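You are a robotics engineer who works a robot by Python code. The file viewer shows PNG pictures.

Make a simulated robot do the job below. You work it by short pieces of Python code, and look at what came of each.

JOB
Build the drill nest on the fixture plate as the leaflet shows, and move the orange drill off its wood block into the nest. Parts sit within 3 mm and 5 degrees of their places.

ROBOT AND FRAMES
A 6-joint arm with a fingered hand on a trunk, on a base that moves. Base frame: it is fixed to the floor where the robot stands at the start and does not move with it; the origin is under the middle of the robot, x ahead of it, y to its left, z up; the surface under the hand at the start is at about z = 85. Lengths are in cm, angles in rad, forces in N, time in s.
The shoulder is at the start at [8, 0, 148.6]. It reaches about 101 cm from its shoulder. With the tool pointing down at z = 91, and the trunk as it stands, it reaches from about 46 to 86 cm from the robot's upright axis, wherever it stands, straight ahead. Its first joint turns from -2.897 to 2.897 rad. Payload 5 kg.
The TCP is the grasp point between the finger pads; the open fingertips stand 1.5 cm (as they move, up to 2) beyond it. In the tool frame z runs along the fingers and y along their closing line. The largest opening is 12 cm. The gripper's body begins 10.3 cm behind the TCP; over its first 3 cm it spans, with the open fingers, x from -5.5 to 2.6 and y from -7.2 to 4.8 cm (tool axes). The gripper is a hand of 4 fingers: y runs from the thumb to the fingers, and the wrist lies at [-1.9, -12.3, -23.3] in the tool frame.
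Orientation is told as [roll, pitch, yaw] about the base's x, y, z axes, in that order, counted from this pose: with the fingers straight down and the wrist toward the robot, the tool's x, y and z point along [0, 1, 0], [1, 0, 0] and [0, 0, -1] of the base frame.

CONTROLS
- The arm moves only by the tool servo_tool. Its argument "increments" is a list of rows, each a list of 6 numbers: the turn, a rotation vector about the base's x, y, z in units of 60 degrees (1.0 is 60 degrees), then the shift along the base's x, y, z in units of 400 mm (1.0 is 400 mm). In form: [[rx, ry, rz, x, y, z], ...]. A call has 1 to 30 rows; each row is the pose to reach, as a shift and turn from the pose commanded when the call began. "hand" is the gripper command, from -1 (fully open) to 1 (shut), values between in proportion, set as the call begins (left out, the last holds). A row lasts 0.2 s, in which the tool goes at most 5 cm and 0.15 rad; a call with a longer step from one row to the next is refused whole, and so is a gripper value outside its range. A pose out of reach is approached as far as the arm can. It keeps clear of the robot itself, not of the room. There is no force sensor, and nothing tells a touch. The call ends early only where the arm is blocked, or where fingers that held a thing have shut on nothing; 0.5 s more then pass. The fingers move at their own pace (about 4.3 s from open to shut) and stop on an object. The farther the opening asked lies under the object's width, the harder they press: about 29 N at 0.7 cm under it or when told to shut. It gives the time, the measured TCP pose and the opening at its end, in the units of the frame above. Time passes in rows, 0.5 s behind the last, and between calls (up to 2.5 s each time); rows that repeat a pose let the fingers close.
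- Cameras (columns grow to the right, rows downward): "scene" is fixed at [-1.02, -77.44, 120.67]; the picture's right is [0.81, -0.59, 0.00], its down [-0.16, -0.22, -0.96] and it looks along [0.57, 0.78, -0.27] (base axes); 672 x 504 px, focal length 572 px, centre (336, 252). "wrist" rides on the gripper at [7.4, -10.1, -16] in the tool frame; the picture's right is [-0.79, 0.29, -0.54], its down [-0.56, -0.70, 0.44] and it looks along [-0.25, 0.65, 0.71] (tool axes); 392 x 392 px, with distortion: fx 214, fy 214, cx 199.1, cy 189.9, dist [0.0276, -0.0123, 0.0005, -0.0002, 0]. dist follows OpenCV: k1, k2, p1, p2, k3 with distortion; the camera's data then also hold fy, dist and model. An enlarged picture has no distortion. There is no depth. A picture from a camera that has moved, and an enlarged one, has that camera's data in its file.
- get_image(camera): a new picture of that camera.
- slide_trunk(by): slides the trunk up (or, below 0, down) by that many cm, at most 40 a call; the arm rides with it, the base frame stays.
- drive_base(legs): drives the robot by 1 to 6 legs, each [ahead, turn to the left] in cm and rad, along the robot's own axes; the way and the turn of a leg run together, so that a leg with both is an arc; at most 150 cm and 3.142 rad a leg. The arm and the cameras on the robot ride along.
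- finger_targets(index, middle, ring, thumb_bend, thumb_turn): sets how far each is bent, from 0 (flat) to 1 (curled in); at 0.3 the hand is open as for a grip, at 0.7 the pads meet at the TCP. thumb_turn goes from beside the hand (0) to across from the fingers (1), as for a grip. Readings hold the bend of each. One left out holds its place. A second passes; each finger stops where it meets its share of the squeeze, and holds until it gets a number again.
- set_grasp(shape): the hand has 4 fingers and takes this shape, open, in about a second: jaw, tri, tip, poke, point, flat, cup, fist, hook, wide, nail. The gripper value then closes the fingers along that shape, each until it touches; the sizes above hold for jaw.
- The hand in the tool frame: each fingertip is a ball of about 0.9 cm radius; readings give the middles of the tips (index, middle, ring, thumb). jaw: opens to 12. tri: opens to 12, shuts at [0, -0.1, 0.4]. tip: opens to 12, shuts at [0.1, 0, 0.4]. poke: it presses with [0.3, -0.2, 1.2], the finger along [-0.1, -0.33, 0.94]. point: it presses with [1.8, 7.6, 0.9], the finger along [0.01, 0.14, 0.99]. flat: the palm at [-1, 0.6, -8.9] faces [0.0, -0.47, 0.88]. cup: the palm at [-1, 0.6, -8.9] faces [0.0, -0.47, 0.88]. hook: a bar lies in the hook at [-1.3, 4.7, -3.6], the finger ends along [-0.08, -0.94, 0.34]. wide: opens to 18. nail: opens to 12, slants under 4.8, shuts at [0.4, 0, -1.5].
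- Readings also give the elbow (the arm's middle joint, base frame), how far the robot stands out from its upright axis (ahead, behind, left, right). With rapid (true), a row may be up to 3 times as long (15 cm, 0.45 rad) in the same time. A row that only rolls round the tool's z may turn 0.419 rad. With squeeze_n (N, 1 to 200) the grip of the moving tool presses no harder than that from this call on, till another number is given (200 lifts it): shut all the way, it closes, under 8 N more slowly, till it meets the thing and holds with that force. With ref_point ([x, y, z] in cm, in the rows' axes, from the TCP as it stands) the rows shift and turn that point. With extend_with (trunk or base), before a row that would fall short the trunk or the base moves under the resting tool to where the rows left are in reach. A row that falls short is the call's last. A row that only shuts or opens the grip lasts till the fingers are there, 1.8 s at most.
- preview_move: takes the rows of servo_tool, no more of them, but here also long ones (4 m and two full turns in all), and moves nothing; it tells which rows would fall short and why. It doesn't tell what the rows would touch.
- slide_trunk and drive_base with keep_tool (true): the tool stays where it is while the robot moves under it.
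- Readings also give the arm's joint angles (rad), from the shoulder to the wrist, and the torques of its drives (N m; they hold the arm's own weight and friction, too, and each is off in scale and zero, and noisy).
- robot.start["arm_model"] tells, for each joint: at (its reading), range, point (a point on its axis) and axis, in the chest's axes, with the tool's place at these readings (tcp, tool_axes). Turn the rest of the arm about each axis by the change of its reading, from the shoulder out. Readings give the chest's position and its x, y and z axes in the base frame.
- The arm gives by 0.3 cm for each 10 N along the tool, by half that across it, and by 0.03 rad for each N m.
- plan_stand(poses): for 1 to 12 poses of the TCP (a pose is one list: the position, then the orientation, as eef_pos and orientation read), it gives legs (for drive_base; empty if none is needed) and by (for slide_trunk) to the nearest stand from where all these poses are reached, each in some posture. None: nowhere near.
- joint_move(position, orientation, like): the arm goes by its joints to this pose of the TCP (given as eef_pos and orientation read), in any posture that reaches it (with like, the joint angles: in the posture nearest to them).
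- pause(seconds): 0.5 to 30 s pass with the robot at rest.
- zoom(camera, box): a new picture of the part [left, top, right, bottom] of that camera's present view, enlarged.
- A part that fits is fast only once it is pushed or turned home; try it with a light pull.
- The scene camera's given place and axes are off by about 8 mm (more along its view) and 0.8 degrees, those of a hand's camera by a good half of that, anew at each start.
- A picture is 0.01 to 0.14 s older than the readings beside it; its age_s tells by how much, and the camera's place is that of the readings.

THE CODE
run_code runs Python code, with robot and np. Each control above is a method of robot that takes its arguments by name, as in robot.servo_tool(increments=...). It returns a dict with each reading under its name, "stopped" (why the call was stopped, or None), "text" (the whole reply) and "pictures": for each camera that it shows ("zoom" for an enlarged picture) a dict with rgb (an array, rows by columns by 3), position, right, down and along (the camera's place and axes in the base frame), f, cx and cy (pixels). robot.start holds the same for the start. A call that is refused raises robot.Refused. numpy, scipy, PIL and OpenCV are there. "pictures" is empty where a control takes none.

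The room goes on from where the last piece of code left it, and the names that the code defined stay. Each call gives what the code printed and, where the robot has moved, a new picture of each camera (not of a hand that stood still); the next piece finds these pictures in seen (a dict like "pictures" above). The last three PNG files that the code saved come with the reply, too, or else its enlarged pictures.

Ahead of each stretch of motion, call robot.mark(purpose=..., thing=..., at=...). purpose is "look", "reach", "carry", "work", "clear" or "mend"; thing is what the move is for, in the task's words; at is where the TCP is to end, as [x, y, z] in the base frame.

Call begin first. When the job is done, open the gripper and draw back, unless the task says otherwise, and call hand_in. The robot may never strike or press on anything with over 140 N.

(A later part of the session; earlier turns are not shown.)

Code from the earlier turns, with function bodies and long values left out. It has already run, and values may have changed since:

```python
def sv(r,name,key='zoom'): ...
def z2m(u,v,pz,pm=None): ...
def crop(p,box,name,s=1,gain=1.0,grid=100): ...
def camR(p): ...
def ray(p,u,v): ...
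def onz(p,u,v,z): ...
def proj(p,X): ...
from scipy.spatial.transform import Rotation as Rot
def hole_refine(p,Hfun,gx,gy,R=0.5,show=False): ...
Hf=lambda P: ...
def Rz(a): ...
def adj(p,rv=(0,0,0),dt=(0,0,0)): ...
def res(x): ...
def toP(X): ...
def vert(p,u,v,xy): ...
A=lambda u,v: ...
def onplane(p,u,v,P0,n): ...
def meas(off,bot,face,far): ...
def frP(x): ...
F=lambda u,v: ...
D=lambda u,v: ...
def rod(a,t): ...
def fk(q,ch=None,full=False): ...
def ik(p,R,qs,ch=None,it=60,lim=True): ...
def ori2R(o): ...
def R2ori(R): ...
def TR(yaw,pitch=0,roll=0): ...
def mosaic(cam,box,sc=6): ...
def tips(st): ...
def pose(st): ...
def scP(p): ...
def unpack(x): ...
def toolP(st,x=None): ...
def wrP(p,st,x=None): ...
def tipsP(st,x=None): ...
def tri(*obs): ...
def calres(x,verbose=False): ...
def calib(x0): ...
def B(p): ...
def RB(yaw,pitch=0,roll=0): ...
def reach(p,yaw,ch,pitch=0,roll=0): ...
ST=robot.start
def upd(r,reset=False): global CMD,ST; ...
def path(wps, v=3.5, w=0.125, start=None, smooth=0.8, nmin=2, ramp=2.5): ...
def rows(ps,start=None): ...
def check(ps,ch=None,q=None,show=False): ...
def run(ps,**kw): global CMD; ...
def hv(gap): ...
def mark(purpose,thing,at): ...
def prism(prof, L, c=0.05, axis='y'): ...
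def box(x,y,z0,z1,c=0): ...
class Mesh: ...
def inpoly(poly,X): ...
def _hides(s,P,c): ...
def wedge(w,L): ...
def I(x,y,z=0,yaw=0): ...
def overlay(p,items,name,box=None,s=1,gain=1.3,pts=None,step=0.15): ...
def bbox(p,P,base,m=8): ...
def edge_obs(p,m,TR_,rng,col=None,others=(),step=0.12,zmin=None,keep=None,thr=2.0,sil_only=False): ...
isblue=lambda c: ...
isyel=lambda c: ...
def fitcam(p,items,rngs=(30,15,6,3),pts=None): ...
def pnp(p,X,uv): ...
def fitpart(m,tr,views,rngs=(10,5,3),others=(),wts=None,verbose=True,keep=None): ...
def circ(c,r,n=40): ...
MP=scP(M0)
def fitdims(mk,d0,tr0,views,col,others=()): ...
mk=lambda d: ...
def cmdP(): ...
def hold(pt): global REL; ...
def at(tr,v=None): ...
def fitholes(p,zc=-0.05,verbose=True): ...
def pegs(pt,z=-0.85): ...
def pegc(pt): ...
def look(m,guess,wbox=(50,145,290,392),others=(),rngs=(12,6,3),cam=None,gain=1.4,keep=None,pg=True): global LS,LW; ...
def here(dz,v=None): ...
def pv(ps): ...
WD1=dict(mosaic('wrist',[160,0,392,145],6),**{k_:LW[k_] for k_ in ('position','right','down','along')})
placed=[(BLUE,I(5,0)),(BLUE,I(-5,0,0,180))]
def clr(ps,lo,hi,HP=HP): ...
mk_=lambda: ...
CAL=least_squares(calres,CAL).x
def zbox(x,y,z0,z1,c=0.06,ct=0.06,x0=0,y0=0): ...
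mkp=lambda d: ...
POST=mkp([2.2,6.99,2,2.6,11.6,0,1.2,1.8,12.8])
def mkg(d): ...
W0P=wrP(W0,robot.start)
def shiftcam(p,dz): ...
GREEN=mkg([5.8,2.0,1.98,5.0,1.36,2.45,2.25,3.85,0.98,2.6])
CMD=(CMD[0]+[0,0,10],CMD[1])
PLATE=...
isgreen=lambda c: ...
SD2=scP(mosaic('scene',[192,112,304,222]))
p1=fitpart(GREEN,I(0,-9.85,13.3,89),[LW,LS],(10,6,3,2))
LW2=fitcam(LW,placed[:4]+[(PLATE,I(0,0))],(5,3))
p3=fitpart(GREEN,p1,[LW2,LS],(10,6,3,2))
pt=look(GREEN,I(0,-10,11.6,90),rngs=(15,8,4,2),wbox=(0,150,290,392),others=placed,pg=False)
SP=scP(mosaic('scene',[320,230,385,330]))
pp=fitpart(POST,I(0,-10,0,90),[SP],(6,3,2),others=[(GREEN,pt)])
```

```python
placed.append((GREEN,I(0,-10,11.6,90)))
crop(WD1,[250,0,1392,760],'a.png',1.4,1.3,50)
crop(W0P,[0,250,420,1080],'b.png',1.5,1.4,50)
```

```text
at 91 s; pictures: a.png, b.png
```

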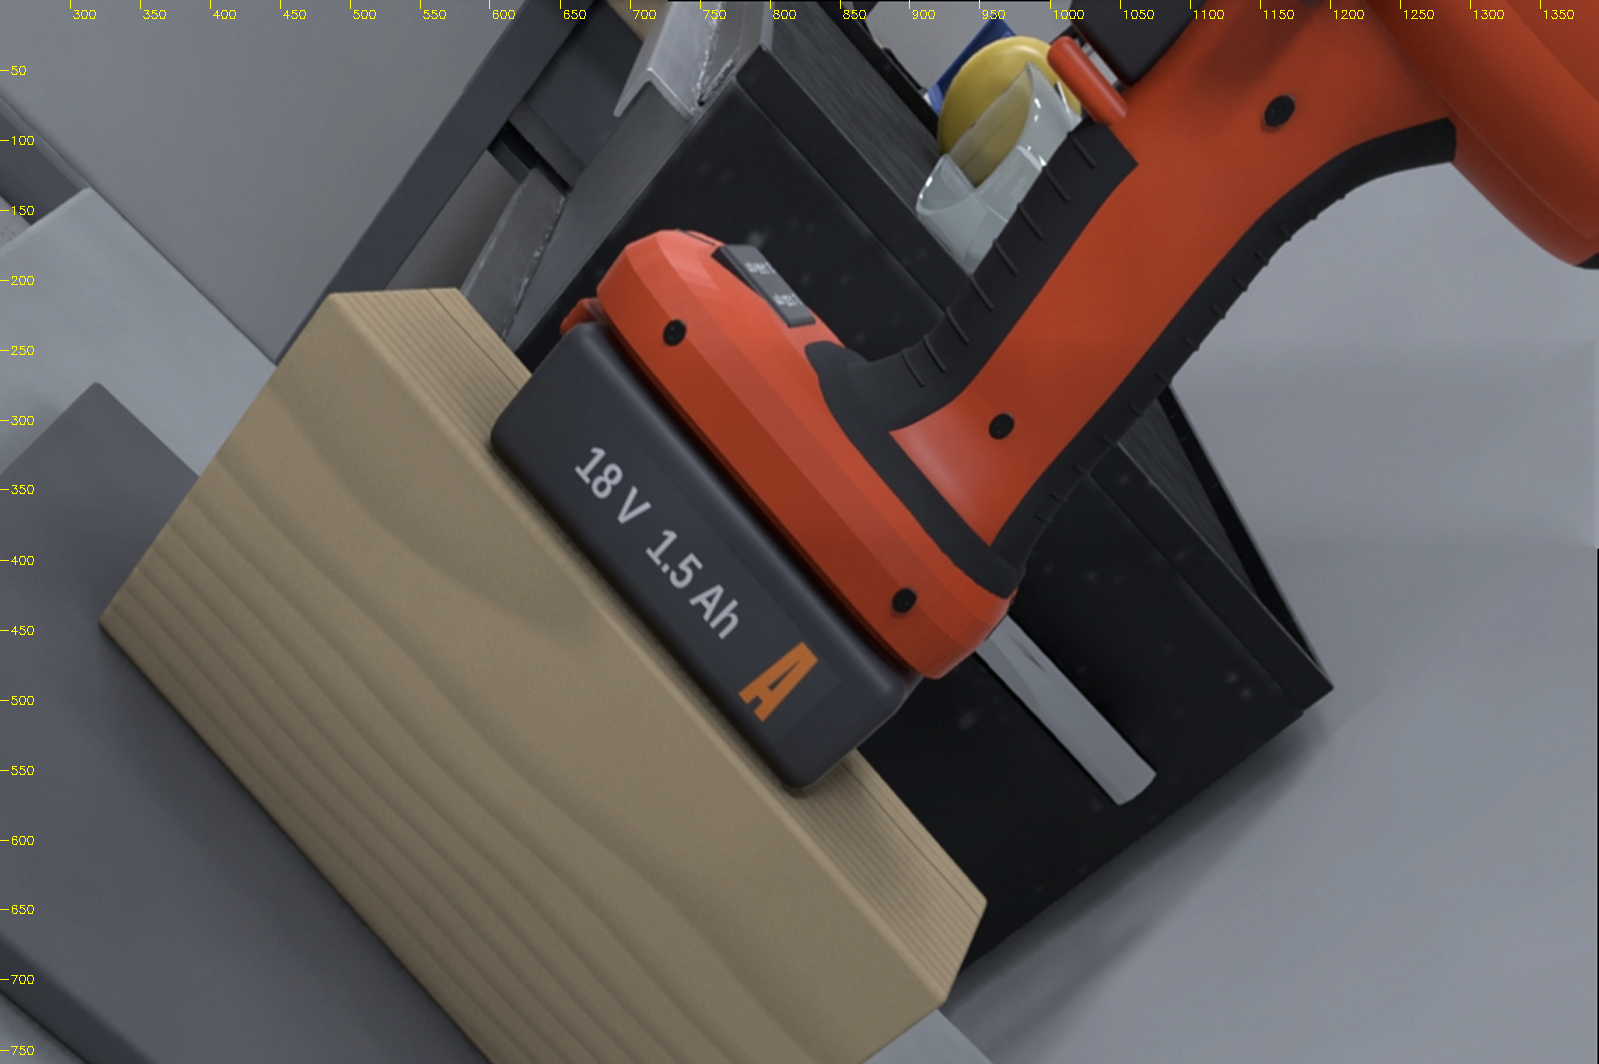

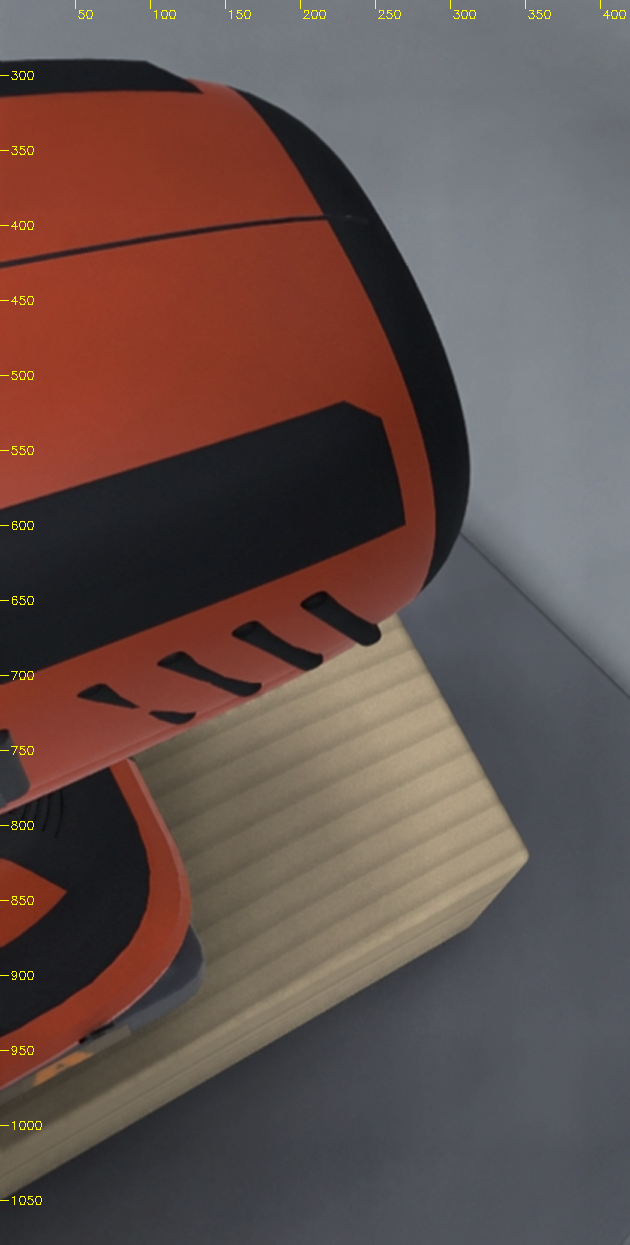

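```python
a_=lambda u,v:(WD1,(250+u/1.4,v/1.4)); b_=lambda u,v:(W0P,(u/1.5,250+v/1.5)); s_=lambda u,v:(SD2,(u/2,v/2)); m_=lambda u,v:(MP,D(u,v))
def T3(n,*o):
    X=tri(*o); print(n,X.round(2),[np.round(proj(p,X)-uv,1) for p,uv in o]); return X
wr=T3('wood near rear top',a_(945,1001),b_(529,856),m_(918,1025))
wf=T3('wood near front top',a_(329,295),m_(79,1027))
T3('wood far rear top',a_(987,903),m_(896,957)); T3('wood far front',a_(458,288),m_(112,958)); T3('wood bot',a_(99,623),m_(92,1366)); T3('wood bot r',b_(467,927),m_(916,1356))
s1=T3('screw front',a_(674.5,332),s_(556.5,1001)); s2=T3('screw rear',a_(904,601.5),s_(951,1001),b_(96,1034))
s3=T3('screw low',a_(1001.5,426.5),s_(882,835)); s4=T3('screw up',a_(1279.5,111),s_(844.5,523))
v1=T3('stripe rear low',b_(405,524),s_(1138,206)); v2=T3('stripe rear top',b_(345,401),s_(1122,137)); v3=T3('vent',b_(318,601),s_(1091,231)); v4=T3('seam',b_(327,217),s_(1152,121))
v5=T3('orange corner',b_(67,891),s_(968,909),a_(990,546))
for u,v in [(79,1027),(918,1025),(896,957),(112,958)]: print(onz(MP,*D(u,v),wr[2]))
```

```text
wood near rear top [ 6.26 31.29  8.  ] [array([0.3, 0. ]), array([ 0.2, -0.1]), array([-0.3,  0.2])]
wood near front top [-12.95  36.79   7.96] [array([ 0.4, -0.7]), array([0.1, 0.5])]
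wood far rear top [ 8.28 38.94  8.14] [array([ 0.7, -0.4]), array([-0.1,  0.6])]
wood far front [-10.63  45.24   7.96] [array([ 0., -0.]), array([0., 0.])]
wood bot [-12.93  36.91  -0.44] [array([ 0. , -0.4]), array([0.2, 0.2])]
wood bot r [ 6.17 31.23 -0.3 ] [array([ 2.1, -1.2]), array([-2. ,  0.3])]
screw front [-7.06 35.6  11.97] [array([-0.1,  0.1]), array([ 0. , -0.1])]
screw rear [-0.31 33.64 11.97] [array([ 0.1, -0.9]), array([0.5, 0.4]), array([ 0., -0.])]
screw low [-0.86 36.24 14.63] [array([-0.3, -0.2]), array([ 0.3, -0.1])]
screw up [-1.49 36.16 20.28] [array([-0.5, -0.3]), array([ 0.4, -0.1])]
stripe rear low [ 3.31 33.87 25.98] [array([-1.7,  0.7]), array([ 0.6, -0.1])]
stripe rear top [ 3.3  34.74 27.13] [array([-2.8,  1.1]), array([ 0.9, -0.2])]
vent [ 2.45 33.83 25.55] [array([-2.8,  1.2]), array([ 0.9, -0.2])]
seam [ 4.28 36.18 27.33] [array([-0.8,  0.3]), array([ 0.3, -0.1])]
orange corner [ 0.55 35.38 13.34] [array([-2.2,  1. ]), array([1.5, 0.2]), array([-0.1, -0.7])]
[-12.968  36.696   8.001]
[ 6.286 31.321  8.001]
[ 8.552 39.736  8.001]
[-10.662  45.06    8.001]
at 91 s; pictures: none, as the robot has not moved
```

```python
dyaw=-106.1; RD=Rz(np.radians(dyaw)); nx=RD[:,0]
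P0=v4.copy(); P0[2]=8.0
def side(u,v,x=0): return (onplane(SD2,u/2,v/2,P0+nx*x,nx)-P0)@RD
bf=side(462,1120,3.2); br=side(1041,1120,3.2); print(bf,br,side(750,1206,3.4),side(750,1050,3.4))
P0=P0+RD[:,1]*(bf[1]+br[1])/2; print(P0); D0=(P0,RD)
for n,(u,v,x) in dict(tip=(110,265,0),chuck_t=(260,145,0),chuck_b=(270,385,0),c0=(178,260,1.6),c1=(308,260,2.1),c2=(368,260,2.2),collar_t=(460,123,0),collar_b=(460,409,0),o0=(506,260,2.6),s0=(560,260,2.7),s1=(668,260,2.7),top=(850,102,0),bot=(1020,447,0),rear=(1193,270,0),sw=(794,65,0),lab0=(703,228,2.9),lab1=(965,337,2.9),dir0=(737,432,2.0),dir1=(797,472,2.0),trig0=(600,462,0),trig1=(720,585,0),guard=(636,620,0),h0=(710,630,0),h1=(955,630,0),h2=(750,840,0),h3=(995,840,0),foot=(700,885,0),latch=(437,1080,0),latch1=(437,1035,0),f0=(441,985,0),f1=(1049,985,0),str0=(700,128,2),str1=(712,200,2.8)).items(): print(n,side(u,v,x).round(2))
for n,X in dict(s1=s1,s2=s2,s3=s3,s4=s4,v1=v1,v2=v2,v3=v3,v4=v4,v5=v5).items(): print(n,((X-P0)@RD).round(2))
print(B(P0))
```

```text
[  3.2   -12.504   1.708] [ 3.2   -2.123  1.718] [ 3.4   -7.383  0.169] [ 3.4   -7.333  3.03 ]
[-2.747 38.208  8.   ]
tip [ -0.   -11.19  16.54]
chuck_t [-0.   -8.49 18.66]
chuck_b [-0.   -8.46 14.46]
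c0 [ 1.6  -9.81 16.75]
c1 [ 2.1  -7.51 16.81]
c2 [ 2.2  -6.47 16.83]
collar_t [ 0.   -4.97 19.1 ]
collar_b [-0.   -5.11 14.08]
o0 [ 2.6  -4.05 16.89]
s0 [ 2.7  -3.1  16.91]
s1 [ 2.7  -1.23 16.94]
top [-0.    1.92 19.58]
bot [-0.    4.9  13.51]
rear [-0.    8.04 16.71]
sw [-0.    0.94 20.2 ]
lab0 [ 2.9  -0.6  17.51]
lab1 [ 2.9   3.94 15.69]
dir0 [ 2.   -0.11 13.9 ]
dir1 [ 2.    0.94 13.21]
trig0 [-0.   -2.65 13.16]
trig1 [-0.   -0.54 10.97]
guard [-0.   -2.06 10.32]
h0 [-0.   -0.74 10.15]
h1 [-0.    3.7  10.19]
h2 [-0.   -0.08  6.32]
h3 [-0.    4.39  6.34]
foot [-0.   -1.01  5.49]
latch [ 0.   -5.88  1.85]
latch1 [ 0.   -5.86  2.69]
f0 [-0.   -5.76  3.62]
f1 [-0.    5.37  3.65]
str0 [ 2.   -0.66 19.18]
str1 [ 2.8  -0.44 17.99]
s1 [ 3.7  -3.42  3.97]
s2 [3.71 3.61 3.97]
s3 [1.37 2.36 6.63]
s4 [ 1.62  1.77 12.28]
v1 [ 2.49  7.02 17.98]
v2 [ 1.66  6.77 19.13]
v3 [ 2.76  6.2  17.55]
v4 [-0.    7.31 19.33]
v5 [1.81 3.95 5.34]
[58.894 35.538 94.615]
at 91 s; pictures: none, as the robot has not moved
```

```python
ch=np.array([0,0,155.6])
def ik_all(p,R,ch):
    best=None
    for q7 in (-2.5,-1.2,0,1.2,2.5):
        q,ok=ik(p,R,np.array([-np.arctan2(p[1],p[0]-8),0.4,0,1.5,-0.5*np.sign(q7),-1.6,q7]),ch,lim=False,it=40)
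        q[6]=(q[6]+np.pi)%(2*np.pi)-np.pi
        if ok and q[3]>0 and q[5]<0: return q
    return None
def drill_tool(tr,Rl,gl):
    T,R,_,_=unpack(CAL); return B(tr[0]+tr[1]@gl),R@tr[1]@Rl
for yaw in (0,180):
  print('yaw',yaw)
  for pitch in (0,10,20,30):
    for roll in (0,15,30,45,60):
        Rl=Rot.from_rotvec([0,np.radians(pitch)*(1 if yaw==0 else -1),0]).as_matrix()@Rot.from_rotvec([np.radians(roll),0,0]).as_matrix()@TR(yaw)
        gl=np.array([0,0.7,16.6]); o=[]
        for tr in [D0,(D0[0]+[0,0,2],D0[1]),I(0,0,4),I(0,0,0)]:
            q=ik_all(*drill_tool(tr,Rl,gl),ch); o.append('   -   ' if q is None else str(q[[1,3,5,6]].round(2)))
        print(pitch,roll,*o)
```

```text
yaw 0
0 0    -       -    [-0.05  2.21 -1.53  0.19] [-0.09  2.13 -1.41  0.21]
0 15 [ 1.07  0.44 -2.06  2.86] [ 1.04  0.55 -2.14  2.82] [-0.09  2.21 -1.46  0.17] [-0.13  2.12 -1.33  0.15]
0 30 [ 1.    0.5  -2.05  2.99] [ 0.98  0.6  -2.12  2.94] [-0.11  2.14 -1.39  0.13] [-0.14  2.05 -1.28  0.06]
0 45    -    [ 0.97  0.49 -2.05  3.12] [-0.12  2.03 -1.35  0.06] [-0.13  1.92 -1.27 -0.03]
0 60    -       -    [-0.11  1.87 -1.33 -0.01] [-0.11  1.75 -1.28 -0.12]
10 0 [ 0.93  0.82 -2.18  2.69] [ 0.93  0.86 -2.23  2.68] [ 0.07  2.14 -1.74  0.17] [ 0.02  2.06 -1.62  0.18]
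10 15 [ 0.85  0.92 -2.15  2.8 ] [ 0.86  0.96 -2.2   2.78] [ 0.03  2.14 -1.67  0.21] [-0.01  2.06 -1.55  0.19]
10 30 [ 0.82  0.92 -2.1   2.94] [ 0.82  0.97 -2.14  2.91] [-0.01  2.09 -1.59  0.23] [-0.04  2.01 -1.48  0.18]
10 45 [ 0.81  0.8  -2.03  3.13] [ 0.81  0.87 -2.07  3.08] [-0.04  2.   -1.51  0.22] [-0.06  1.91 -1.42  0.14]
10 60 [ 0.9   0.49 -1.94 -2.86] [ 0.86  0.62 -2.   -2.94] [-0.06  1.88 -1.44  0.18] [-0.07  1.77 -1.37  0.08]
20 0 [ 0.79  1.13 -2.18  2.68] [ 0.8   1.16 -2.23  2.67] [ 0.18  2.03 -1.92  0.15] [ 0.13  1.96 -1.8   0.16]
20 15 [ 0.73  1.2  -2.14  2.81] [ 0.75  1.23 -2.18  2.79] [ 0.14  2.04 -1.85  0.25] [ 0.1   1.97 -1.74  0.23]
20 30 [ 0.7   1.18 -2.07  2.96] [ 0.71  1.21 -2.11  2.93] [ 0.09  2.02 -1.76  0.32] [ 0.06  1.93 -1.66  0.27]
20 45 [ 0.7   1.06 -2.01 -3.13] [ 0.71  1.11 -2.04  3.11] [ 0.04  1.95 -1.66  0.35] [ 0.02  1.86 -1.57  0.28]
20 60 [ 0.75  0.82 -1.95 -2.87] [ 0.75  0.89 -1.99 -2.93] [-0.01  1.86 -1.56  0.35] [-0.02  1.76 -1.49  0.26]
30 0 [ 0.67  1.35 -2.13  2.69] [ 0.69  1.38 -2.18  2.68] [ 0.28  1.89 -2.05  0.15] [ 0.24  1.82 -1.94  0.15]
30 15 [ 0.62  1.41 -2.08  2.83] [ 0.64  1.44 -2.12  2.81] [ 0.24  1.91 -2.    0.29] [ 0.2   1.84 -1.89  0.26]
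30 30 [ 0.6   1.38 -2.01  3.  ] [ 0.62  1.41 -2.05  2.97] [ 0.19  1.91 -1.91  0.39] [ 0.15  1.83 -1.81  0.34]
30 45 [ 0.61  1.26 -1.95 -3.08] [ 0.62  1.29 -1.99 -3.12] [ 0.12  1.88 -1.8   0.47] [ 0.1   1.79 -1.71  0.39]
30 60 [ 0.66  1.03 -1.91 -2.83] [ 0.66  1.08 -1.94 -2.87] [ 0.06  1.83 -1.68  0.51] [ 0.04  1.73 -1.6   0.42]
yaw 180
0 0 [ 0.45  1.65 -1.54 -0.49] [ 0.47  1.67 -1.59 -0.48] [ 0.53  1.4  -2.55 -2.8 ] [ 0.51  1.32 -2.45 -2.84]
0 15 [ 0.38  1.75 -1.45 -0.54] [ 0.4   1.78 -1.5  -0.54] [ 0.5   1.43 -2.53 -2.83] [ 0.48  1.35 -2.43 -2.91]
0 30 [ 0.31  1.81 -1.33 -0.57] [ 0.33  1.84 -1.38 -0.58] [ 0.48  1.41 -2.49 -2.9 ] [ 0.47  1.31 -2.4  -3.  ]
0 45 [ 0.24  1.8  -1.17 -0.56] [ 0.26  1.84 -1.22 -0.58] [ 0.48  1.32 -2.44 -3.01] [ 0.47  1.21 -2.37 -3.13]
0 60 [ 0.19  1.74 -1.01 -0.47] [ 0.2   1.78 -1.06 -0.51] [ 0.49  1.17 -2.41  3.12] [ 0.5   1.03 -2.34  2.97]
10 0 [ 0.55  1.53 -1.67 -0.47] [ 0.57  1.56 -1.71 -0.46] [ 0.44  1.6  -2.5  -2.82] [ 0.41  1.53 -2.39 -2.85]
10 15 [ 0.48  1.64 -1.6  -0.55] [ 0.51  1.67 -1.65 -0.55] [ 0.41  1.63 -2.47 -2.88] [ 0.38  1.56 -2.37 -2.94]
10 30 [ 0.41  1.71 -1.49 -0.61] [ 0.43  1.74 -1.54 -0.62] [ 0.4   1.6  -2.43 -2.96] [ 0.38  1.52 -2.35 -3.05]
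10 45 [ 0.33  1.73 -1.33 -0.64] [ 0.35  1.76 -1.38 -0.67] [ 0.4   1.5  -2.4  -3.09] [ 0.38  1.4  -2.32  3.08]
10 60 [ 0.26  1.7  -1.16 -0.62] [ 0.27  1.74 -1.21 -0.66] [ 0.42  1.34 -2.38  3.03] [ 0.42  1.22 -2.31  2.9 ]
20 0 [ 0.66  1.37 -1.77 -0.45] [ 0.68  1.4  -1.81 -0.45] [ 0.35  1.78 -2.41 -2.84] [ 0.31  1.71 -2.31 -2.86]
20 15 [ 0.59  1.49 -1.71 -0.56] [ 0.61  1.52 -1.76 -0.56] [ 0.33  1.81 -2.39 -2.93] [ 0.29  1.74 -2.29 -2.98]
20 30 [ 0.51  1.58 -1.61 -0.65] [ 0.53  1.61 -1.66 -0.67] [ 0.32  1.76 -2.36 -3.04] [ 0.28  1.69 -2.27 -3.12]
20 45 [ 0.42  1.62 -1.47 -0.72] [ 0.44  1.66 -1.52 -0.74] [ 0.32  1.66 -2.34  3.1 ] [ 0.3   1.57 -2.26  2.99]
20 60 [ 0.33  1.63 -1.3  -0.75] [ 0.35  1.67 -1.34 -0.78] [ 0.35  1.48 -2.33  2.92] [ 0.34  1.38 -2.26  2.8 ]
30 0 [ 0.77  1.17 -1.83 -0.45] [ 0.78  1.2  -1.87 -0.45] [ 0.25  1.93 -2.3  -2.86] [ 0.21  1.86 -2.19 -2.86]
30 15 [ 0.69  1.3  -1.79 -0.57] [ 0.71  1.33 -1.83 -0.58] [ 0.23  1.96 -2.28 -2.99] [ 0.19  1.89 -2.17 -3.02]
30 30 [ 0.61  1.41 -1.71 -0.69] [ 0.63  1.44 -1.75 -0.7 ] [ 0.22  1.91 -2.26 -3.13] [ 0.19  1.84 -2.16  3.08]
30 45 [ 0.51  1.49 -1.58 -0.79] [ 0.53  1.52 -1.63 -0.81] [ 0.24  1.79 -2.25  2.99] [ 0.21  1.71 -2.17  2.9 ]
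30 60 [ 0.41  1.54 -1.42 -0.85] [ 0.43  1.58 -1.46 -0.89] [ 0.28  1.61 -2.27  2.8 ] [ 0.27  1.52 -2.2   2.69]
at 91 s; pictures: none, as the robot has not moved
```

```python
def Rloc(pitch,roll,yaw=0): return Rot.from_rotvec([0,np.radians(pitch),0]).as_matrix()@Rot.from_rotvec([np.radians(roll),0,0]).as_matrix()@TR(yaw)
gl=np.array([0,0.7,16.4])
for pitch,roll,bs in [(0,15,(0,1)),(10,0,(3,5)),(10,10,(4,7)),(15,0,(6,9)),(15,10,(7,10)),(20,0,(8,12)),(20,10,(8,13)),(25,0,(10,15)),(25,10,(12,16))]:
  for b in bs:
    Rl=Rloc(pitch,roll); c=ch-[b,0,0]
    q=ik_all(*drill_tool(D0,Rl,gl),c)
    if q is None: print(pitch,roll,b,'none'); continue
    o=[]; q1=q
    for s in np.linspace(0,1,11):
        q1,ok=ik(*drill_tool(I(P0[0],P0[1],9.5,dyaw*(1-s)),Rl,gl),q1,c,lim=False); o.append(q1[5])
    q2=ik_all(*drill_tool(I(0,0,4),Rl,gl),c)
    print(pitch,roll,b,q[[1,3,5,6]].round(2),np.round(o,2),q2[[1,3,5]].round(2))
```

```text
0 15 0 [ 1.07  0.42 -2.05  2.87] [-2.12 -2.15 -2.13 -2.09 -2.03 -1.95 -1.87 -1.79 -1.71 -1.63 -1.56] [-0.09  2.2  -1.45]
0 15 1 none
10 0 3 [ 1.05  0.55 -2.04  2.69] [-2.08 -2.1  -2.09 -2.08 -2.05 -2.01 -1.96 -1.91 -1.86 -1.8  -1.76] [ 0.13  2.05 -1.72]
10 0 5 none
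10 10 4 [ 1.02  0.6  -2.01  2.78] [-2.05 -2.07 -2.05 -2.02 -1.98 -1.93 -1.87 -1.82 -1.76 -1.71 -1.67] [ 0.13  2.03 -1.67]
10 10 7 none
15 0 6 [ 1.08  0.51 -1.94  2.67] [-1.99 -2.   -2.   -1.99 -1.97 -1.94 -1.9  -1.86 -1.82 -1.77 -1.74] [ 0.25  1.9  -1.78]
15 0 9 none
15 10 7 [ 1.04  0.58 -1.92  2.77] [-1.97 -1.98 -1.97 -1.95 -1.91 -1.87 -1.82 -1.78 -1.73 -1.69 -1.66] [ 0.25  1.88 -1.73]
15 10 10 none
20 0 8 [ 1.05  0.59 -1.9   2.65] [-1.95 -1.95 -1.94 -1.93 -1.91 -1.88 -1.85 -1.82 -1.78 -1.75 -1.72] [ 0.35  1.77 -1.83]
20 0 12 none
20 10 8 [ 0.97  0.74 -1.92  2.75] [-1.96 -1.96 -1.94 -1.92 -1.89 -1.85 -1.81 -1.77 -1.74 -1.7  -1.68] [ 0.33  1.79 -1.79]
20 10 13 none
25 0 10 [ 1.03  0.64 -1.85  2.63] [-1.89 -1.89 -1.88 -1.86 -1.84 -1.82 -1.79 -1.76 -1.73 -1.7  -1.67] [ 0.45  1.62 -1.86]
25 0 15 none
25 10 12 [ 1.04  0.61 -1.77  2.75] [-1.81 -1.82 -1.82 -1.8  -1.77 -1.74 -1.71 -1.68 -1.65 -1.62 -1.59] [ 0.47  1.56 -1.8 ]
25 10 16 none
at 91 s; pictures: none, as the robot has not moved
```

```python
def jawpts(g):
    h=g/2+0.9; P=[]
    for x,z,xk in [(0.8,0.45,1.2),(-1.4,0.5,-1.4),(-3.6,0,-4)]:
        P+=[(x,h,z,.9),(x,h*0.85+1.2,z-2.1,1.1),(x,h*0.55+2.9,z-5.2,1.2),(xk,3.5,-8.8,1.4)]
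    P+=[(0,-h,.3,1),(.4,-h*0.9-.6,-2.6,1.25),(1,-h*.5-2.5,-6,1.4),(1.4,-4.5,-11,1.5),(-1,0,-10.2,1.5),(7.4,-10.1,-16,3)]
    return np.array(P)
def dclr(ps,tr,HP):
    T,R,_,_=unpack(CAL); out=[]
    for p,Rt in ps:
        X=(((HP[:,:3]@Rt.T+p-T)@R)-tr[0])@tr[1]
        rr=(np.abs(X[:,0])**2.5+np.abs(X[:,2]-16.56)**2.5)**0.4
        d=np.min([np.hypot(np.maximum(rr-r,0),np.maximum(0,np.maximum(a-X[:,1],X[:,1]-b))) for a,b,r in [(-1.2,8,3.05),(-6.5,-1.2,2.7),(-11.2,-6.5,2.15)]],0)
        d=np.minimum(d,np.linalg.norm(X-[0,0.9,19.7],axis=1)-0.8)
        out.append((d-HP[:,3]).min())
    return np.round(out,1)
bk=11.5; Rl=Rloc(23,10); gl=np.array([0,1.2,16.56])+Rl@[0,0,0.05]
c=ch-[bk,0,0]
G=drill_tool(D0,Rl,gl)
s0=(CMD[0]+[-bk,0,4],CMD[1]); qs,_=ik(*s0,np.array(ST['joint angles']),c)
def appr(s0): return path([drill_tool(D0,Rz(np.radians(22))@Rl,gl+[10,4,7.0]),drill_tool(D0,Rl,gl+[0.8,0,6.0]),G+(1.6,)],start=s0,v=4.2,w=0.135,smooth=0.9,ramp=2)
ps=appr(s0); check(ps,c,qs,True); print(dclr(ps,D0,jawpts(11)))
qg=ik_all(*G,c)
dt=lambda tr,v=None: drill_tool(tr,Rl,gl)+(() if v is None else (v,))
ps2=path([dt((P0+[0,0,2.5],RD),0.8),dt(I(1,20,10,-45)),dt(I(0,0.3,7,0)),dt(I(0,0.1,3.5,0),1.2)],start=G,v=3,w=0.1,smooth=1.2,ramp=3)
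check(ps2,c,qg,True)
```

```text
[ 38.8 -11.4 106. ] [ 18.   0. -16.] [ 0.54 -0.07  0.    2.14  0.41 -1.49 -0.07] elb [ -3.  -1. 115.] wr [ 25. -17. 128.]
[ 39.9  -9.3 106.8] [ 19.   2. -21.] [ 0.45 -0.07  0.    2.17  0.31 -1.48  0.1 ] elb [ -2.  -1. 115.] wr [ 26. -14. 129.]
[ 41.7  -6.1 107.8] [ 19.   4. -28.] [ 0.3  -0.04  0.    2.19  0.16 -1.51  0.35] elb [ -2.  -1. 115.] wr [ 28. -10. 130.]
[ 43.5  -2.8 109. ] [ 20.   6. -35.] [ 0.15  0.    0.    2.19  0.01 -1.57  0.6 ] elb [  0.  -1. 115.] wr [ 30.  -5. 132.]
[ 45.3   0.5 110.1] [ 19.   9. -42.] [ 0.02  0.07  0.    2.16 -0.12 -1.66  0.81] elb [  3.  -0. 115.] wr [ 32.  -1. 133.]
[ 47.2   3.8 111.2] [ 19.  11. -50.] [-0.1   0.15  0.    2.11 -0.22 -1.76  1.01] elb [  6.   1. 116.] wr [ 35.   4. 135.]
[ 49.    7.1 112.3] [ 18.  14. -57.] [-0.19  0.24  0.    2.04 -0.3  -1.85  1.18] elb [ 10.   3. 117.] wr [ 38.   8. 136.]
[ 50.8  10.4 113.4] [ 17.  16. -65.] [-0.27  0.34  0.    1.94 -0.36 -1.94  1.35] elb [ 13.   5. 118.] wr [ 40.  12. 138.]
[ 52.6  13.8 114.6] [ 16.  18. -73.] [-0.33  0.44  0.    1.83 -0.39 -2.01  1.52] elb [ 16.   7. 120.] wr [ 43.  16. 139.]
[ 54.4  17.1 115.7] [ 14.  20. -80.] [-0.38  0.54  0.    1.69 -0.4  -2.06  1.69] elb [ 19.   9. 123.] wr [ 46.  20. 141.]
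[ 56.3  20.4 116.8] [ 13.  21. -88.] [-0.42  0.65  0.    1.54 -0.38 -2.1   1.86] elb [ 22.  11. 126.] wr [ 49.  23. 142.]
[ 57.9  23.7 117.7] [ 11.  23. -97.] [-0.45  0.76  0.    1.37 -0.35 -2.11  2.05] elb [ 24.  14. 129.] wr [ 52.  27. 143.]
[ 58.7  27.2 117.8] [  10.   23. -104.] [-0.5   0.84  0.    1.2  -0.32 -2.09  2.25] elb [ 25.  16. 131.] wr [ 54.  31. 143.]
[ 59.1  30.7 117.5] [  10.   23. -112.] [-0.55  0.93  0.    1.02 -0.3  -2.05  2.47] elb [ 26.  18. 134.] wr [ 55.  35. 143.]
[ 59.5  33.5 116.9] [  10.   23. -118.] [-0.58  1.01  0.    0.83 -0.26 -1.98  2.64] elb [ 27.  20. 137.] wr [ 55.  38. 142.]
[ 59.7  34.4 115.6] [  10.   23. -120.] [-0.59  1.05  0.    0.72 -0.25 -1.92  2.71] elb [ 27.  21. 139.] wr [ 56.  40. 141.]
[ 59.8  34.6 114. ] [  10.   23. -120.] [-0.59  1.05  0.    0.66 -0.25 -1.87  2.72] elb [ 27.  21. 139.] wr [ 56.  40. 140.]
[ 59.9  34.8 112.5] [  10.   23. -120.] [-0.59  1.06  0.    0.59 -0.24 -1.81  2.74] elb [ 28.  21. 139.] wr [ 56.  40. 138.]
[ 59.9  34.9 111.5] [  10.   23. -120.] [-0.59  1.07  0.    0.53 -0.24 -1.77  2.75] elb [ 28.  21. 140.] wr [ 56.  40. 137.]
[ 60.   34.9 111.1] [  10.   23. -120.] [-0.59  1.08  0.    0.51 -0.24 -1.75  2.75] elb [ 28.  21. 140.] wr [ 56.  40. 137.]
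rows 20 margins [ 2.27  1.08  0.38  2.45 -0.1   0.25]
[44.6 42.7 38.5 34.3 30.5 27.1 22.6 18.2 14.  10.2  7.2  5.6  4.4  4.   3.4  2.3  2.   2.   2.1  2.1]
[ 60.   34.9 111.2] [  10.   23. -120.] [-0.59  1.08  0.    0.52 -0.24 -1.76  2.75] elb [ 28.  21. 140.] wr [ 56.  40. 137.]
[ 60.   34.9 111.6] [  10.   23. -120.] [-0.59  1.08  0.    0.53 -0.24 -1.77  2.75] elb [ 28.  21. 140.] wr [ 56.  40. 137.]
[ 60.   34.9 112.2] [  10.   23. -120.] [-0.59  1.07  0.    0.56 -0.24 -1.79  2.74] elb [ 28.  21. 140.] wr [ 56.  40. 138.]
[ 60.   34.9 112.9] [  10.   23. -120.] [-0.59  1.07  0.    0.59 -0.24 -1.82  2.73] elb [ 28.  21. 139.] wr [ 56.  40. 139.]
[ 59.9  34.3 113.4] [  10.   23. -118.] [-0.59  1.03  0.    0.68 -0.25 -1.86  2.68] elb [ 27.  20. 138.] wr [ 56.  39. 139.]
[ 59.9  33.1 113.6] [  10.   23. -113.] [-0.57  0.98  0.    0.8  -0.27 -1.9   2.56] elb [ 27.  19. 136.] wr [ 55.  38. 139.]
[ 59.8  31.4 113.5] [  10.   23. -108.] [-0.55  0.91  0.    0.93 -0.29 -1.93  2.43] elb [ 26.  18. 134.] wr [ 55.  36. 139.]
[ 59.7  29.8 113.5] [  10.   23. -102.] [-0.52  0.86  0.    1.03 -0.3  -1.94  2.29] elb [ 25.  17. 132.] wr [ 54.  33. 139.]
[ 59.6  28.2 113.4] [ 10.  23. -96.] [-0.5   0.82  0.    1.12 -0.31 -1.95  2.15] elb [ 25.  15. 131.] wr [ 54.  31. 139.]
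[ 59.6  26.5 113.4] [ 10.  23. -91.] [-0.47  0.78  0.    1.19 -0.31 -1.95  2.02] elb [ 24.  14. 129.] wr [ 54.  29. 139.]
[ 59.5  24.9 113.3] [ 10.  23. -85.] [-0.44  0.74  0.    1.26 -0.3  -1.94  1.89] elb [ 24.  13. 128.] wr [ 53.  27. 139.]
[ 59.4  23.3 113.3] [ 10.  23. -79.] [-0.41  0.71  0.    1.32 -0.29 -1.93  1.76] elb [ 24.  12. 127.] wr [ 53.  25. 139.]
[ 59.3  21.7 113.2] [ 10.  23. -73.] [-0.38  0.69  0.    1.37 -0.28 -1.92  1.63] elb [ 23.  11. 127.] wr [ 53.  22. 139.]
[ 59.3  20.  113.2] [ 10.  23. -68.] [-0.34  0.66  0.    1.41 -0.26 -1.9   1.51] elb [ 23.   9. 126.] wr [ 53.  20. 139.]
[ 59.1  18.3 113.1] [ 10.  23. -62.] [-0.31  0.64  0.    1.45 -0.23 -1.89  1.38] elb [ 23.   8. 125.] wr [ 53.  18. 139.]
[ 58.7  16.4 112.9] [ 10.  23. -56.] [-0.26  0.61  0.    1.49 -0.2  -1.88  1.25] elb [ 22.   7. 125.] wr [ 52.  15. 139.]
[ 57.9  14.1 112.6] [ 10.  23. -50.] [-0.22  0.58  0.    1.54 -0.16 -1.88  1.12] elb [ 21.   6. 124.] wr [ 52.  12. 138.]
[ 57.1  11.8 112.2] [ 10.  23. -45.] [-0.17  0.55  0.    1.58 -0.13 -1.87  0.98] elb [ 21.   4. 123.] wr [ 51.   9. 138.]
[ 56.3   9.4 111.8] [ 10.  23. -39.] [-0.12  0.53  0.    1.61 -0.08 -1.86  0.85] elb [ 20.   3. 122.] wr [ 51.   6. 137.]
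[ 55.4   7.1 111.4] [ 10.  23. -33.] [-0.06  0.5   0.    1.64 -0.04 -1.86  0.72] elb [ 20.   1. 122.] wr [ 50.   3. 137.]
[ 54.6   4.8 111. ] [ 10.  23. -27.] [-0.01  0.49  0.    1.65  0.01 -1.86  0.58] elb [ 19.   0. 121.] wr [ 50.   1. 137.]
[ 53.8   2.4 110.6] [ 10.  23. -22.] [ 0.04  0.48  0.    1.66  0.05 -1.86  0.45] elb [ 19.  -1. 121.] wr [ 49.  -2. 136.]
[ 53.1   0.4 110.1] [ 10.  23. -17.] [ 0.09  0.47  0.    1.66  0.09 -1.85  0.33] elb [ 18.  -2. 121.] wr [ 49.  -5. 136.]
[ 52.7  -0.6 109.3] [ 10.  23. -14.] [ 0.11  0.46  0.    1.65  0.11 -1.84  0.27] elb [ 18.  -2. 121.] wr [ 49.  -6. 135.]
[ 52.6  -0.8 108.2] [ 10.  23. -14.] [ 0.11  0.45  0.    1.63  0.11 -1.81  0.26] elb [ 17.  -2. 121.] wr [ 49.  -6. 134.]
[ 52.6  -0.9 107.3] [ 10.  23. -14.] [ 0.12  0.44  0.    1.62  0.11 -1.79  0.25] elb [ 17.  -2. 120.] wr [ 49.  -6. 133.]
[ 52.6  -0.9 106.8] [ 10.  23. -14.] [ 0.12  0.43  0.    1.61  0.11 -1.78  0.25] elb [ 17.  -2. 120.] wr [ 49.  -6. 132.]
[ 52.6  -0.9 106.6] [ 10.  23. -14.] [ 0.12  0.43  0.    1.61  0.11 -1.77  0.25] elb [ 17.  -2. 120.] wr [ 49.  -6. 132.]
rows 28 margins [2.27 1.08 0.48 2.55 0.06 0.25]
at 91 s; pictures: none, as the robot has not moved
```

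```python
mark('clear','green cradle',here(5.5)[0])
h0=here(0.2)
r=run([h0]*3+path([here(5.5,2)],start=h0,ramp=1.2),hand=hv(9.0))
SP=scP(mosaic('scene',[315,205,395,330])); pg_=fitpart(GREEN,I(0,-10,11.6,90),[SP],(6,3,2)); pp=fitpart(POST,I(0,-10,0,90),[SP],(6,3,2),others=placed[5:])
if abs(pg_[0][2]-11.6)<0.15 and not r['stopped']:
    Rl=Rloc(22,11); gl=np.array([0,1.2,16.56])+Rl@[0,0,0.05]
    mark('reach','orange drill',drill_tool(D0,Rl,gl)[0])
    r=robot.drive_base(legs=[[-11,0]]); upd(r,True); print(r['robot x, y, heading'])
    r=robot.set_grasp(shape='jaw'); upd(r)
```

```text
t 92.5 stop None TCP(P) [  0.08 -10.23  20.62] rpy [18.22 -0.07 -0.45] err [ 0.04 -0.01 -0.07] [ 0.2   0.06 -0.13] gap 9.06
   tips [[0.02, 5.36, 0.5], [-1.12, -0.45, -5.6], [-3.24, -0.81, -6.67], [-0.15, -5.48, 0.35]] bend [0.4, 0.93, 0.95, 0.4, 0.99] 
   q [0.574, -0.054, 0.0, 2.161, 0.443, -1.534, -0.101] tau [0.7, 10.75, 0.31, 8.02, 1.07, 1.02, 0.06] chest [0.15, -0.05, 155.61]
part n [577] med 0.1 T [-0.013 -9.989 11.607] rpy [-0.01  0.   90.69] sd [0.38 0.11 0.32] [0.057 0.125 0.03 ]
part n [607] med 0.12 T [ 0.029 -9.894 -0.055] rpy [-0.07 -0.14 90.2 ] sd [0.37 0.16 0.4 ] [0.068 0.152 0.066]
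t 94.1 stop None TCP(P) [-10.77 -12.98  20.76] rpy [18.22 -0.18 -0.51] err [0. 0. 0.] [0. 0. 0.] gap 9.05
   tips [[0.02, 5.36, 0.5], [-1.11, -0.38, -5.59], [-3.24, -0.81, -6.67], [-0.08, -5.6, 0.28]] bend [0.4, 0.93, 0.95, 0.4, 0.99] 
   q [0.576, -0.052, 0.0, 2.159, 0.443, -1.534, -0.101] tau [0.08, 9.98, 0.07, 8.72, 0.86, 1.17, 0.11] chest [-11.19, -0.0, 155.58]
[-11.17, 0.2, 0.001]
t 95.0 stop None TCP(P) [-10.72 -12.94  20.69] rpy [18.22 -0.07 -0.51] err [ 0.06  0.02 -0.07] [0.03 0.11 0.  ] gap 11.66
   tips [[0.8, 6.77, 0.39], [-1.42, 6.0, 0.54], [-3.56, 5.91, 0.2], [-0.02, -6.99, 0.2]] bend [0.3, 0.36, 0.37, 0.3, 0.97] 
   q [0.576, -0.052, 0.0, 2.159, 0.445, -1.534, -0.101] tau [0.96, 10.24, 0.56, 7.77, 0.85, 1.25, -0.01] chest [-11.07, -0.06, 155.55]
at 95 s; pictures: scene, wrist, 864_zoom.png, 865_zoom.png
```

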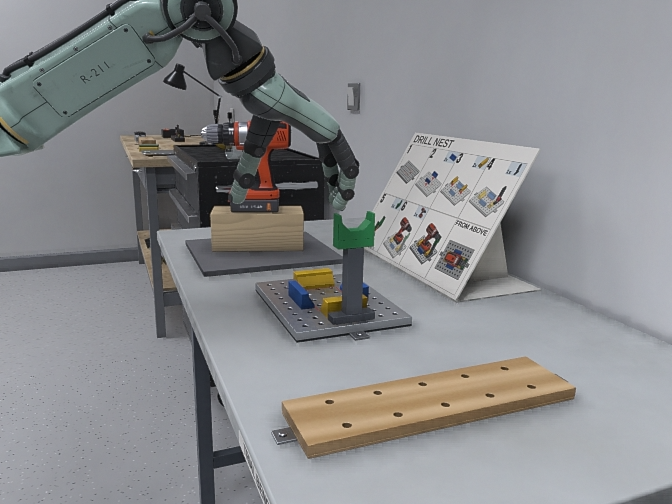

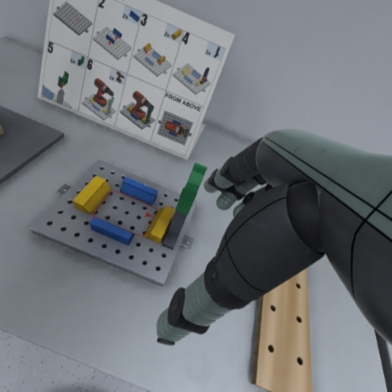

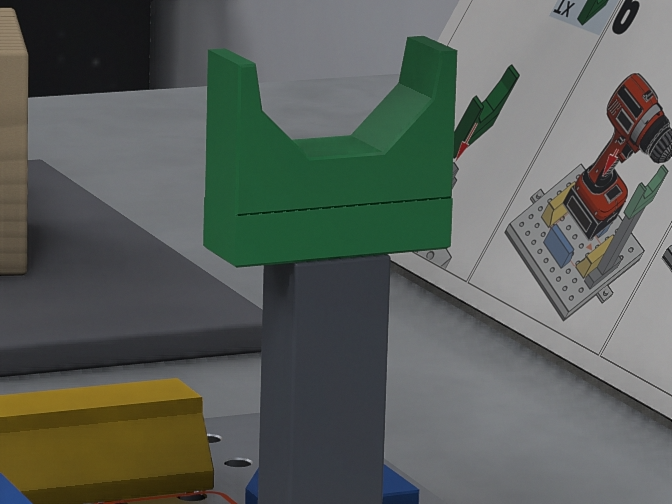

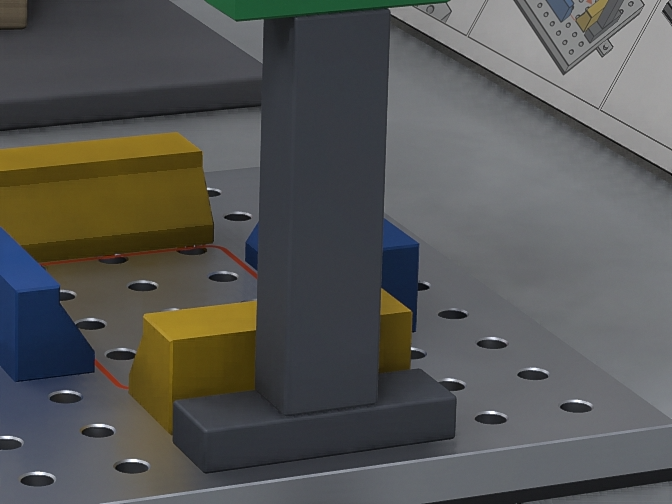

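```python
CMD=(CMD[0]+[0.03,0.01,-0.04],CMD[1])
w=wrP(mosaic('wrist',[20,150,225,300],6),ST); c0=w['position']; w=fitcam(w,placed+[(PLATE,I(0,0))],(15,8,4,3)); print(w['position']-c0); w=fitholes(w); print(w['position']-c0)
overlay(w,placed,'a.png',gain=1.2)
G=drill_tool(D0,Rl,gl)
PG=drill_tool(D0,Rl,gl+[0.6,0.3,5.3])
def appr(): return path([(B([-4,-3,24.5]),RB(-22,3,17)),drill_tool(D0,Rz(np.radians(30))@Rloc(14,14),gl+[11,7.5,7.0]),drill_tool(D0,Rz(np.radians(5))@Rloc(20,11),gl+[2.2,1.5,6.2]),PG+(2,)],v=4.2,w=0.135,smooth=0.9,ramp=2)
ps=appr(); check(ps+[G],show=True); print(dclr(ps+[G],D0,jawpts(11))); print(clr(ps,(-2.9,-11,0),(2.9,-9,16.6),jawpts(12))); r=pv(ps+[G])
```

```text
fitcam n 2257 med 0.33
[-0.146  0.082 -0.09 ]
holes 23 r 0.41 rms 0.01 cam [-20.615 -10.721  37.912]
[-0.139  0.046 -0.07 ]
[ 39.4 -11.7 107.6] [ 18.   0. -16.] [ 0.54 -0.05  0.    2.17  0.41 -1.53 -0.05] elb [ -1.  -1. 115.] wr [ 25. -17. 129.]
[ 41.1 -10.1 108.3] [ 18.   1. -20.] [ 0.45 -0.03  0.    2.18  0.31 -1.52  0.09] elb [ -1.  -1. 115.] wr [ 27. -14. 130.]
[ 43.9  -7.6 109.5] [ 18.   2. -27.] [ 0.3   0.01  0.    2.18  0.15 -1.53  0.32] elb [  1.  -1. 115.] wr [ 29. -10. 131.]
[ 46.8  -4.8 110.7] [ 17.   3. -34.] [ 0.16  0.07  0.    2.16 -0.02 -1.57  0.53] elb [  4.  -1. 115.] wr [ 33.  -6. 133.]
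[ 49.   -1.5 111.8] [ 17.   4. -41.] [ 0.03  0.14  0.    2.11 -0.17 -1.64  0.74] elb [  7.  -0. 116.] wr [ 35.  -1. 134.]
[ 50.9   2.1 112.8] [ 17.   6. -49.] [-0.1   0.22  0.    2.06 -0.29 -1.72  0.94] elb [  9.   1. 117.] wr [ 38.   4. 136.]
[ 52.8   5.7 113.8] [ 17.   8. -56.] [-0.2   0.3   0.    1.97 -0.39 -1.8   1.12] elb [ 12.   3. 118.] wr [ 40.   9. 137.]
[ 54.6   9.4 114.8] [ 17.   9. -64.] [-0.28  0.4   0.    1.86 -0.47 -1.88  1.29] elb [ 16.   5. 120.] wr [ 43.  13. 138.]
[ 56.5  13.  115.8] [ 16.  11. -72.] [-0.35  0.5   0.    1.72 -0.51 -1.94  1.46] elb [ 19.   8. 122.] wr [ 46.  18. 140.]
[ 58.4  16.6 116.8] [ 15.  12. -79.] [-0.41  0.62  0.    1.56 -0.53 -1.99  1.64] elb [ 21.  10. 125.] wr [ 49.  22. 141.]
[ 60.1  20.2 117.7] [ 14.  14. -87.] [-0.45  0.73  0.    1.38 -0.52 -2.02  1.83] elb [ 24.  13. 128.] wr [ 52.  27. 142.]
[ 60.7  23.7 117.9] [ 14.  15. -95.] [-0.49  0.82  0.    1.22 -0.49 -2.04  2.03] elb [ 26.  15. 131.] wr [ 54.  30. 143.]
[ 60.5  27.  117.7] [  13.   17. -102.] [-0.53  0.89  0.    1.08 -0.43 -2.04  2.23] elb [ 26.  17. 133.] wr [ 55.  34. 143.]
[ 60.3  30.2 117.5] [  12.   19. -110.] [-0.56  0.97  0.    0.93 -0.37 -2.02  2.44] elb [ 27.  19. 136.] wr [ 56.  37. 143.]
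[ 60.1  32.7 117. ] [  11.   21. -116.] [-0.58  1.02  0.    0.8  -0.31 -1.98  2.6 ] elb [ 28.  20. 138.] wr [ 56.  39. 142.]
[ 60.   33.9 116.6] [  11.   22. -119.] [-0.59  1.05  0.    0.74 -0.28 -1.95  2.69] elb [ 28.  21. 139.] wr [ 56.  40. 142.]
[ 59.9  34.3 116.4] [  11.   22. -120.] [-0.6   1.05  0.    0.72 -0.27 -1.94  2.71] elb [ 28.  21. 139.] wr [ 56.  40. 142.]
[ 60.   34.9 111.1] [  11.   22. -120.] [-0.6   1.08  0.    0.52 -0.26 -1.77  2.77] elb [ 28.  21. 140.] wr [ 56.  41. 137.]
rows 18 margins [ 2.26  1.09  0.38  2.33 -0.04  0.24]
[44.5 42.8 38.6 34.1 30.  26.3 21.9 17.3 12.8  8.8  5.9  4.5  4.1  4.   3.9  2.8  2.5  2.1]
[ 3.4  3.4  4.2  5.2  6.6  9.1 12.1 15.6 19.3 23.2 27.2 30.6 33.8 36.6 38.7 39.6 39.9]
would fall short: row 12, 13, 14, 15, 16, 17 (row 12: joint 5 at its end (1 is at the shoulder); short by 3.6 cm and 0.14 rad; another posture of the arm reaches the last pose; with extend_with the robot looks for a place from which the rows are in reach)
fingertips at the last pose, as now bent (base frame): [[57.6, 29.1, 108.3], [56.2, 31.0, 108.0], [54.3, 32.2, 108.1], [63.2, 40.6, 113.5]]
at 95 s; pictures: scene, wrist, a.png
```

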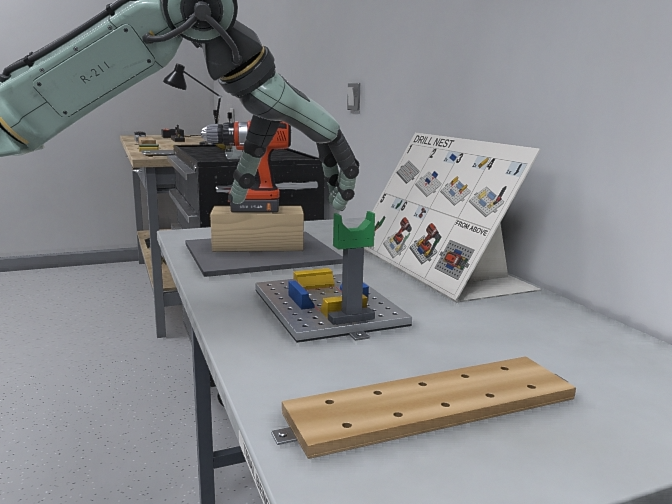

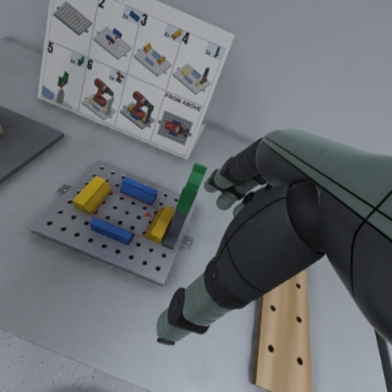

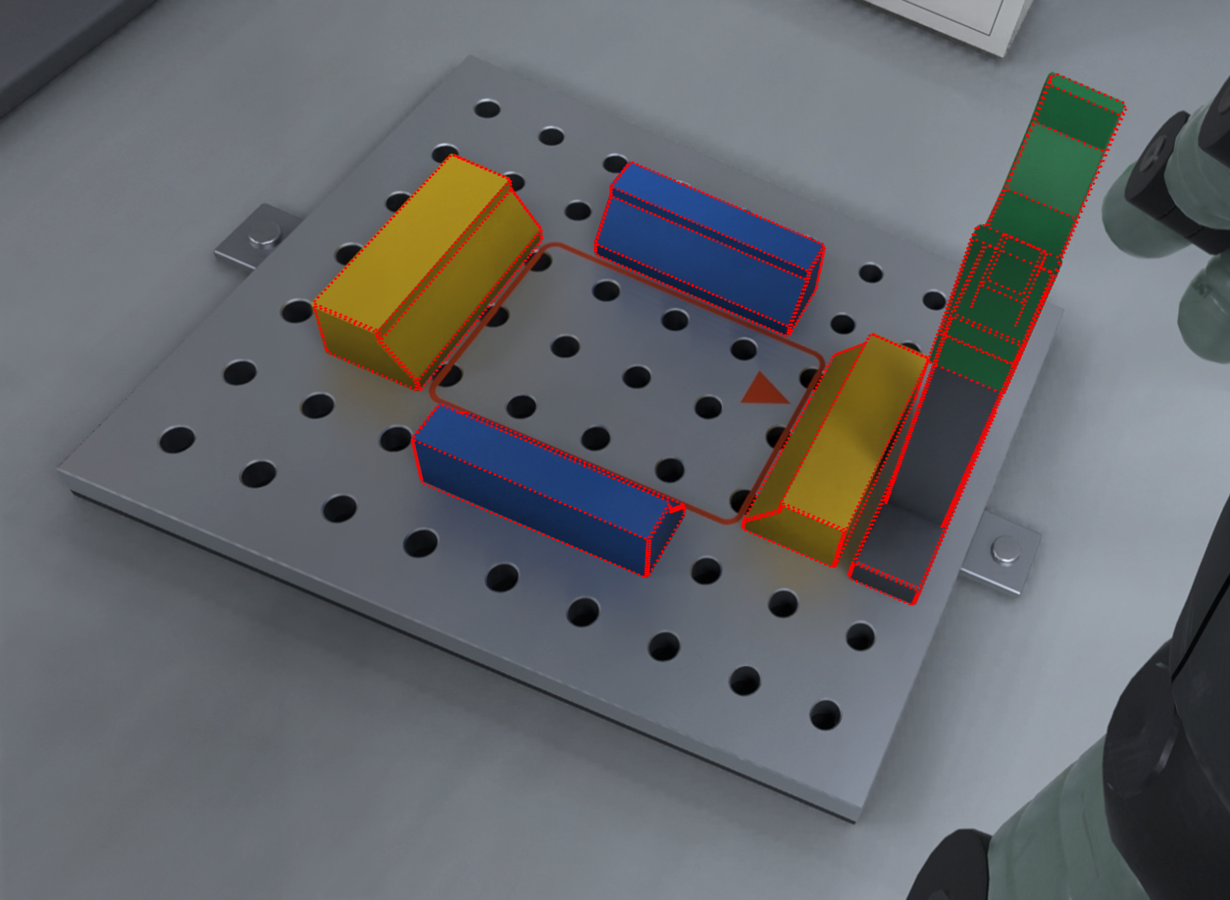

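```python
def appr(): return path([(B([-3,-3,24.5]),RB(-22,3,17)),drill_tool(D0,Rz(np.radians(30))@Rloc(14,14),gl+[10,11.5,6.5]),drill_tool(D0,Rz(np.radians(6))@Rloc(20,11),gl+[2.0,2.6,5.9]),PG+(2,)],v=4.3,w=0.135,smooth=0.9,ramp=2)
ps=appr(); print(dclr(ps+[G],D0,jawpts(11))); print(clr(ps,(-2.9,-11,0),(2.9,-9,16.6),jawpts(12))); print(clr(ps,(30,-6,0),(50,37,25),jawpts(12)).min())
if check(ps+[G]) and 'every row' in pv(ps+[G])['text']:
    run(ps,hand=hv(10))
    W6=mosaic('wrist',[0,60,392,392],3); S6=mosaic('scene',[185,70,315,225]); ST6=ST
    FP=np.array([s1,s2,s3,s4,v1,v2,v3,v4,v5]); FD=(FP-P0)@RD; FDm=np.r_[FD,FD*[-1,1,1],[[0,0.94,20.2]]]
    overlay(wrP(W6,ST),[],'a.png',pts=np.r_[tipsP(ST),FDm@RD.T+P0]); overlay(scP(S6),[],'b.png',pts=tipsP(ST),s=1.2)
```

```text
[44.5 42.7 38.1 33.7 29.5 25.8 21.2 16.4 11.8  7.7  4.9  3.9  3.7  4.   3.6  2.7  2.5  2.1]
[ 3.4  3.4  4.3  5.3  6.7  9.1 12.1 15.5 19.2 23.2 27.1 30.6 33.9 36.8 38.8 39.7 39.9]
20.8
rows 18 margins [2.26 1.09 0.39 2.35 0.04 0.24]
every row is in reach
fingertips at the last pose, as now bent (base frame): [[57.6, 29.1, 108.3], [56.2, 31.0, 108.0], [54.3, 32.2, 108.1], [63.2, 40.6, 113.5]]
t 98.9 stop None TCP(P) [-1.6  37.27 29.76] rpy [  10.84   22.18 -106.16] err [-0.12  0.07 -0.06] [0.23 0.04 0.  ] gap 9.9
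   tips [[0.77, 5.93, 0.43], [-1.38, 5.96, 0.5], [-3.5, 5.95, 0.01], [0.07, -5.99, 0.31]] bend [0.37, 0.37, 0.36, 0.37, 0.98] 
   q [-0.599, 1.044, 0.0, 0.738, -0.271, -1.946, 2.71] tau [-0.16, 31.54, 1.34, 6.26, -0.59, -0.38, 0.09] chest [-11.08, -0.03, 155.55]
at 99 s; pictures: scene, wrist, a.png, b.png
```

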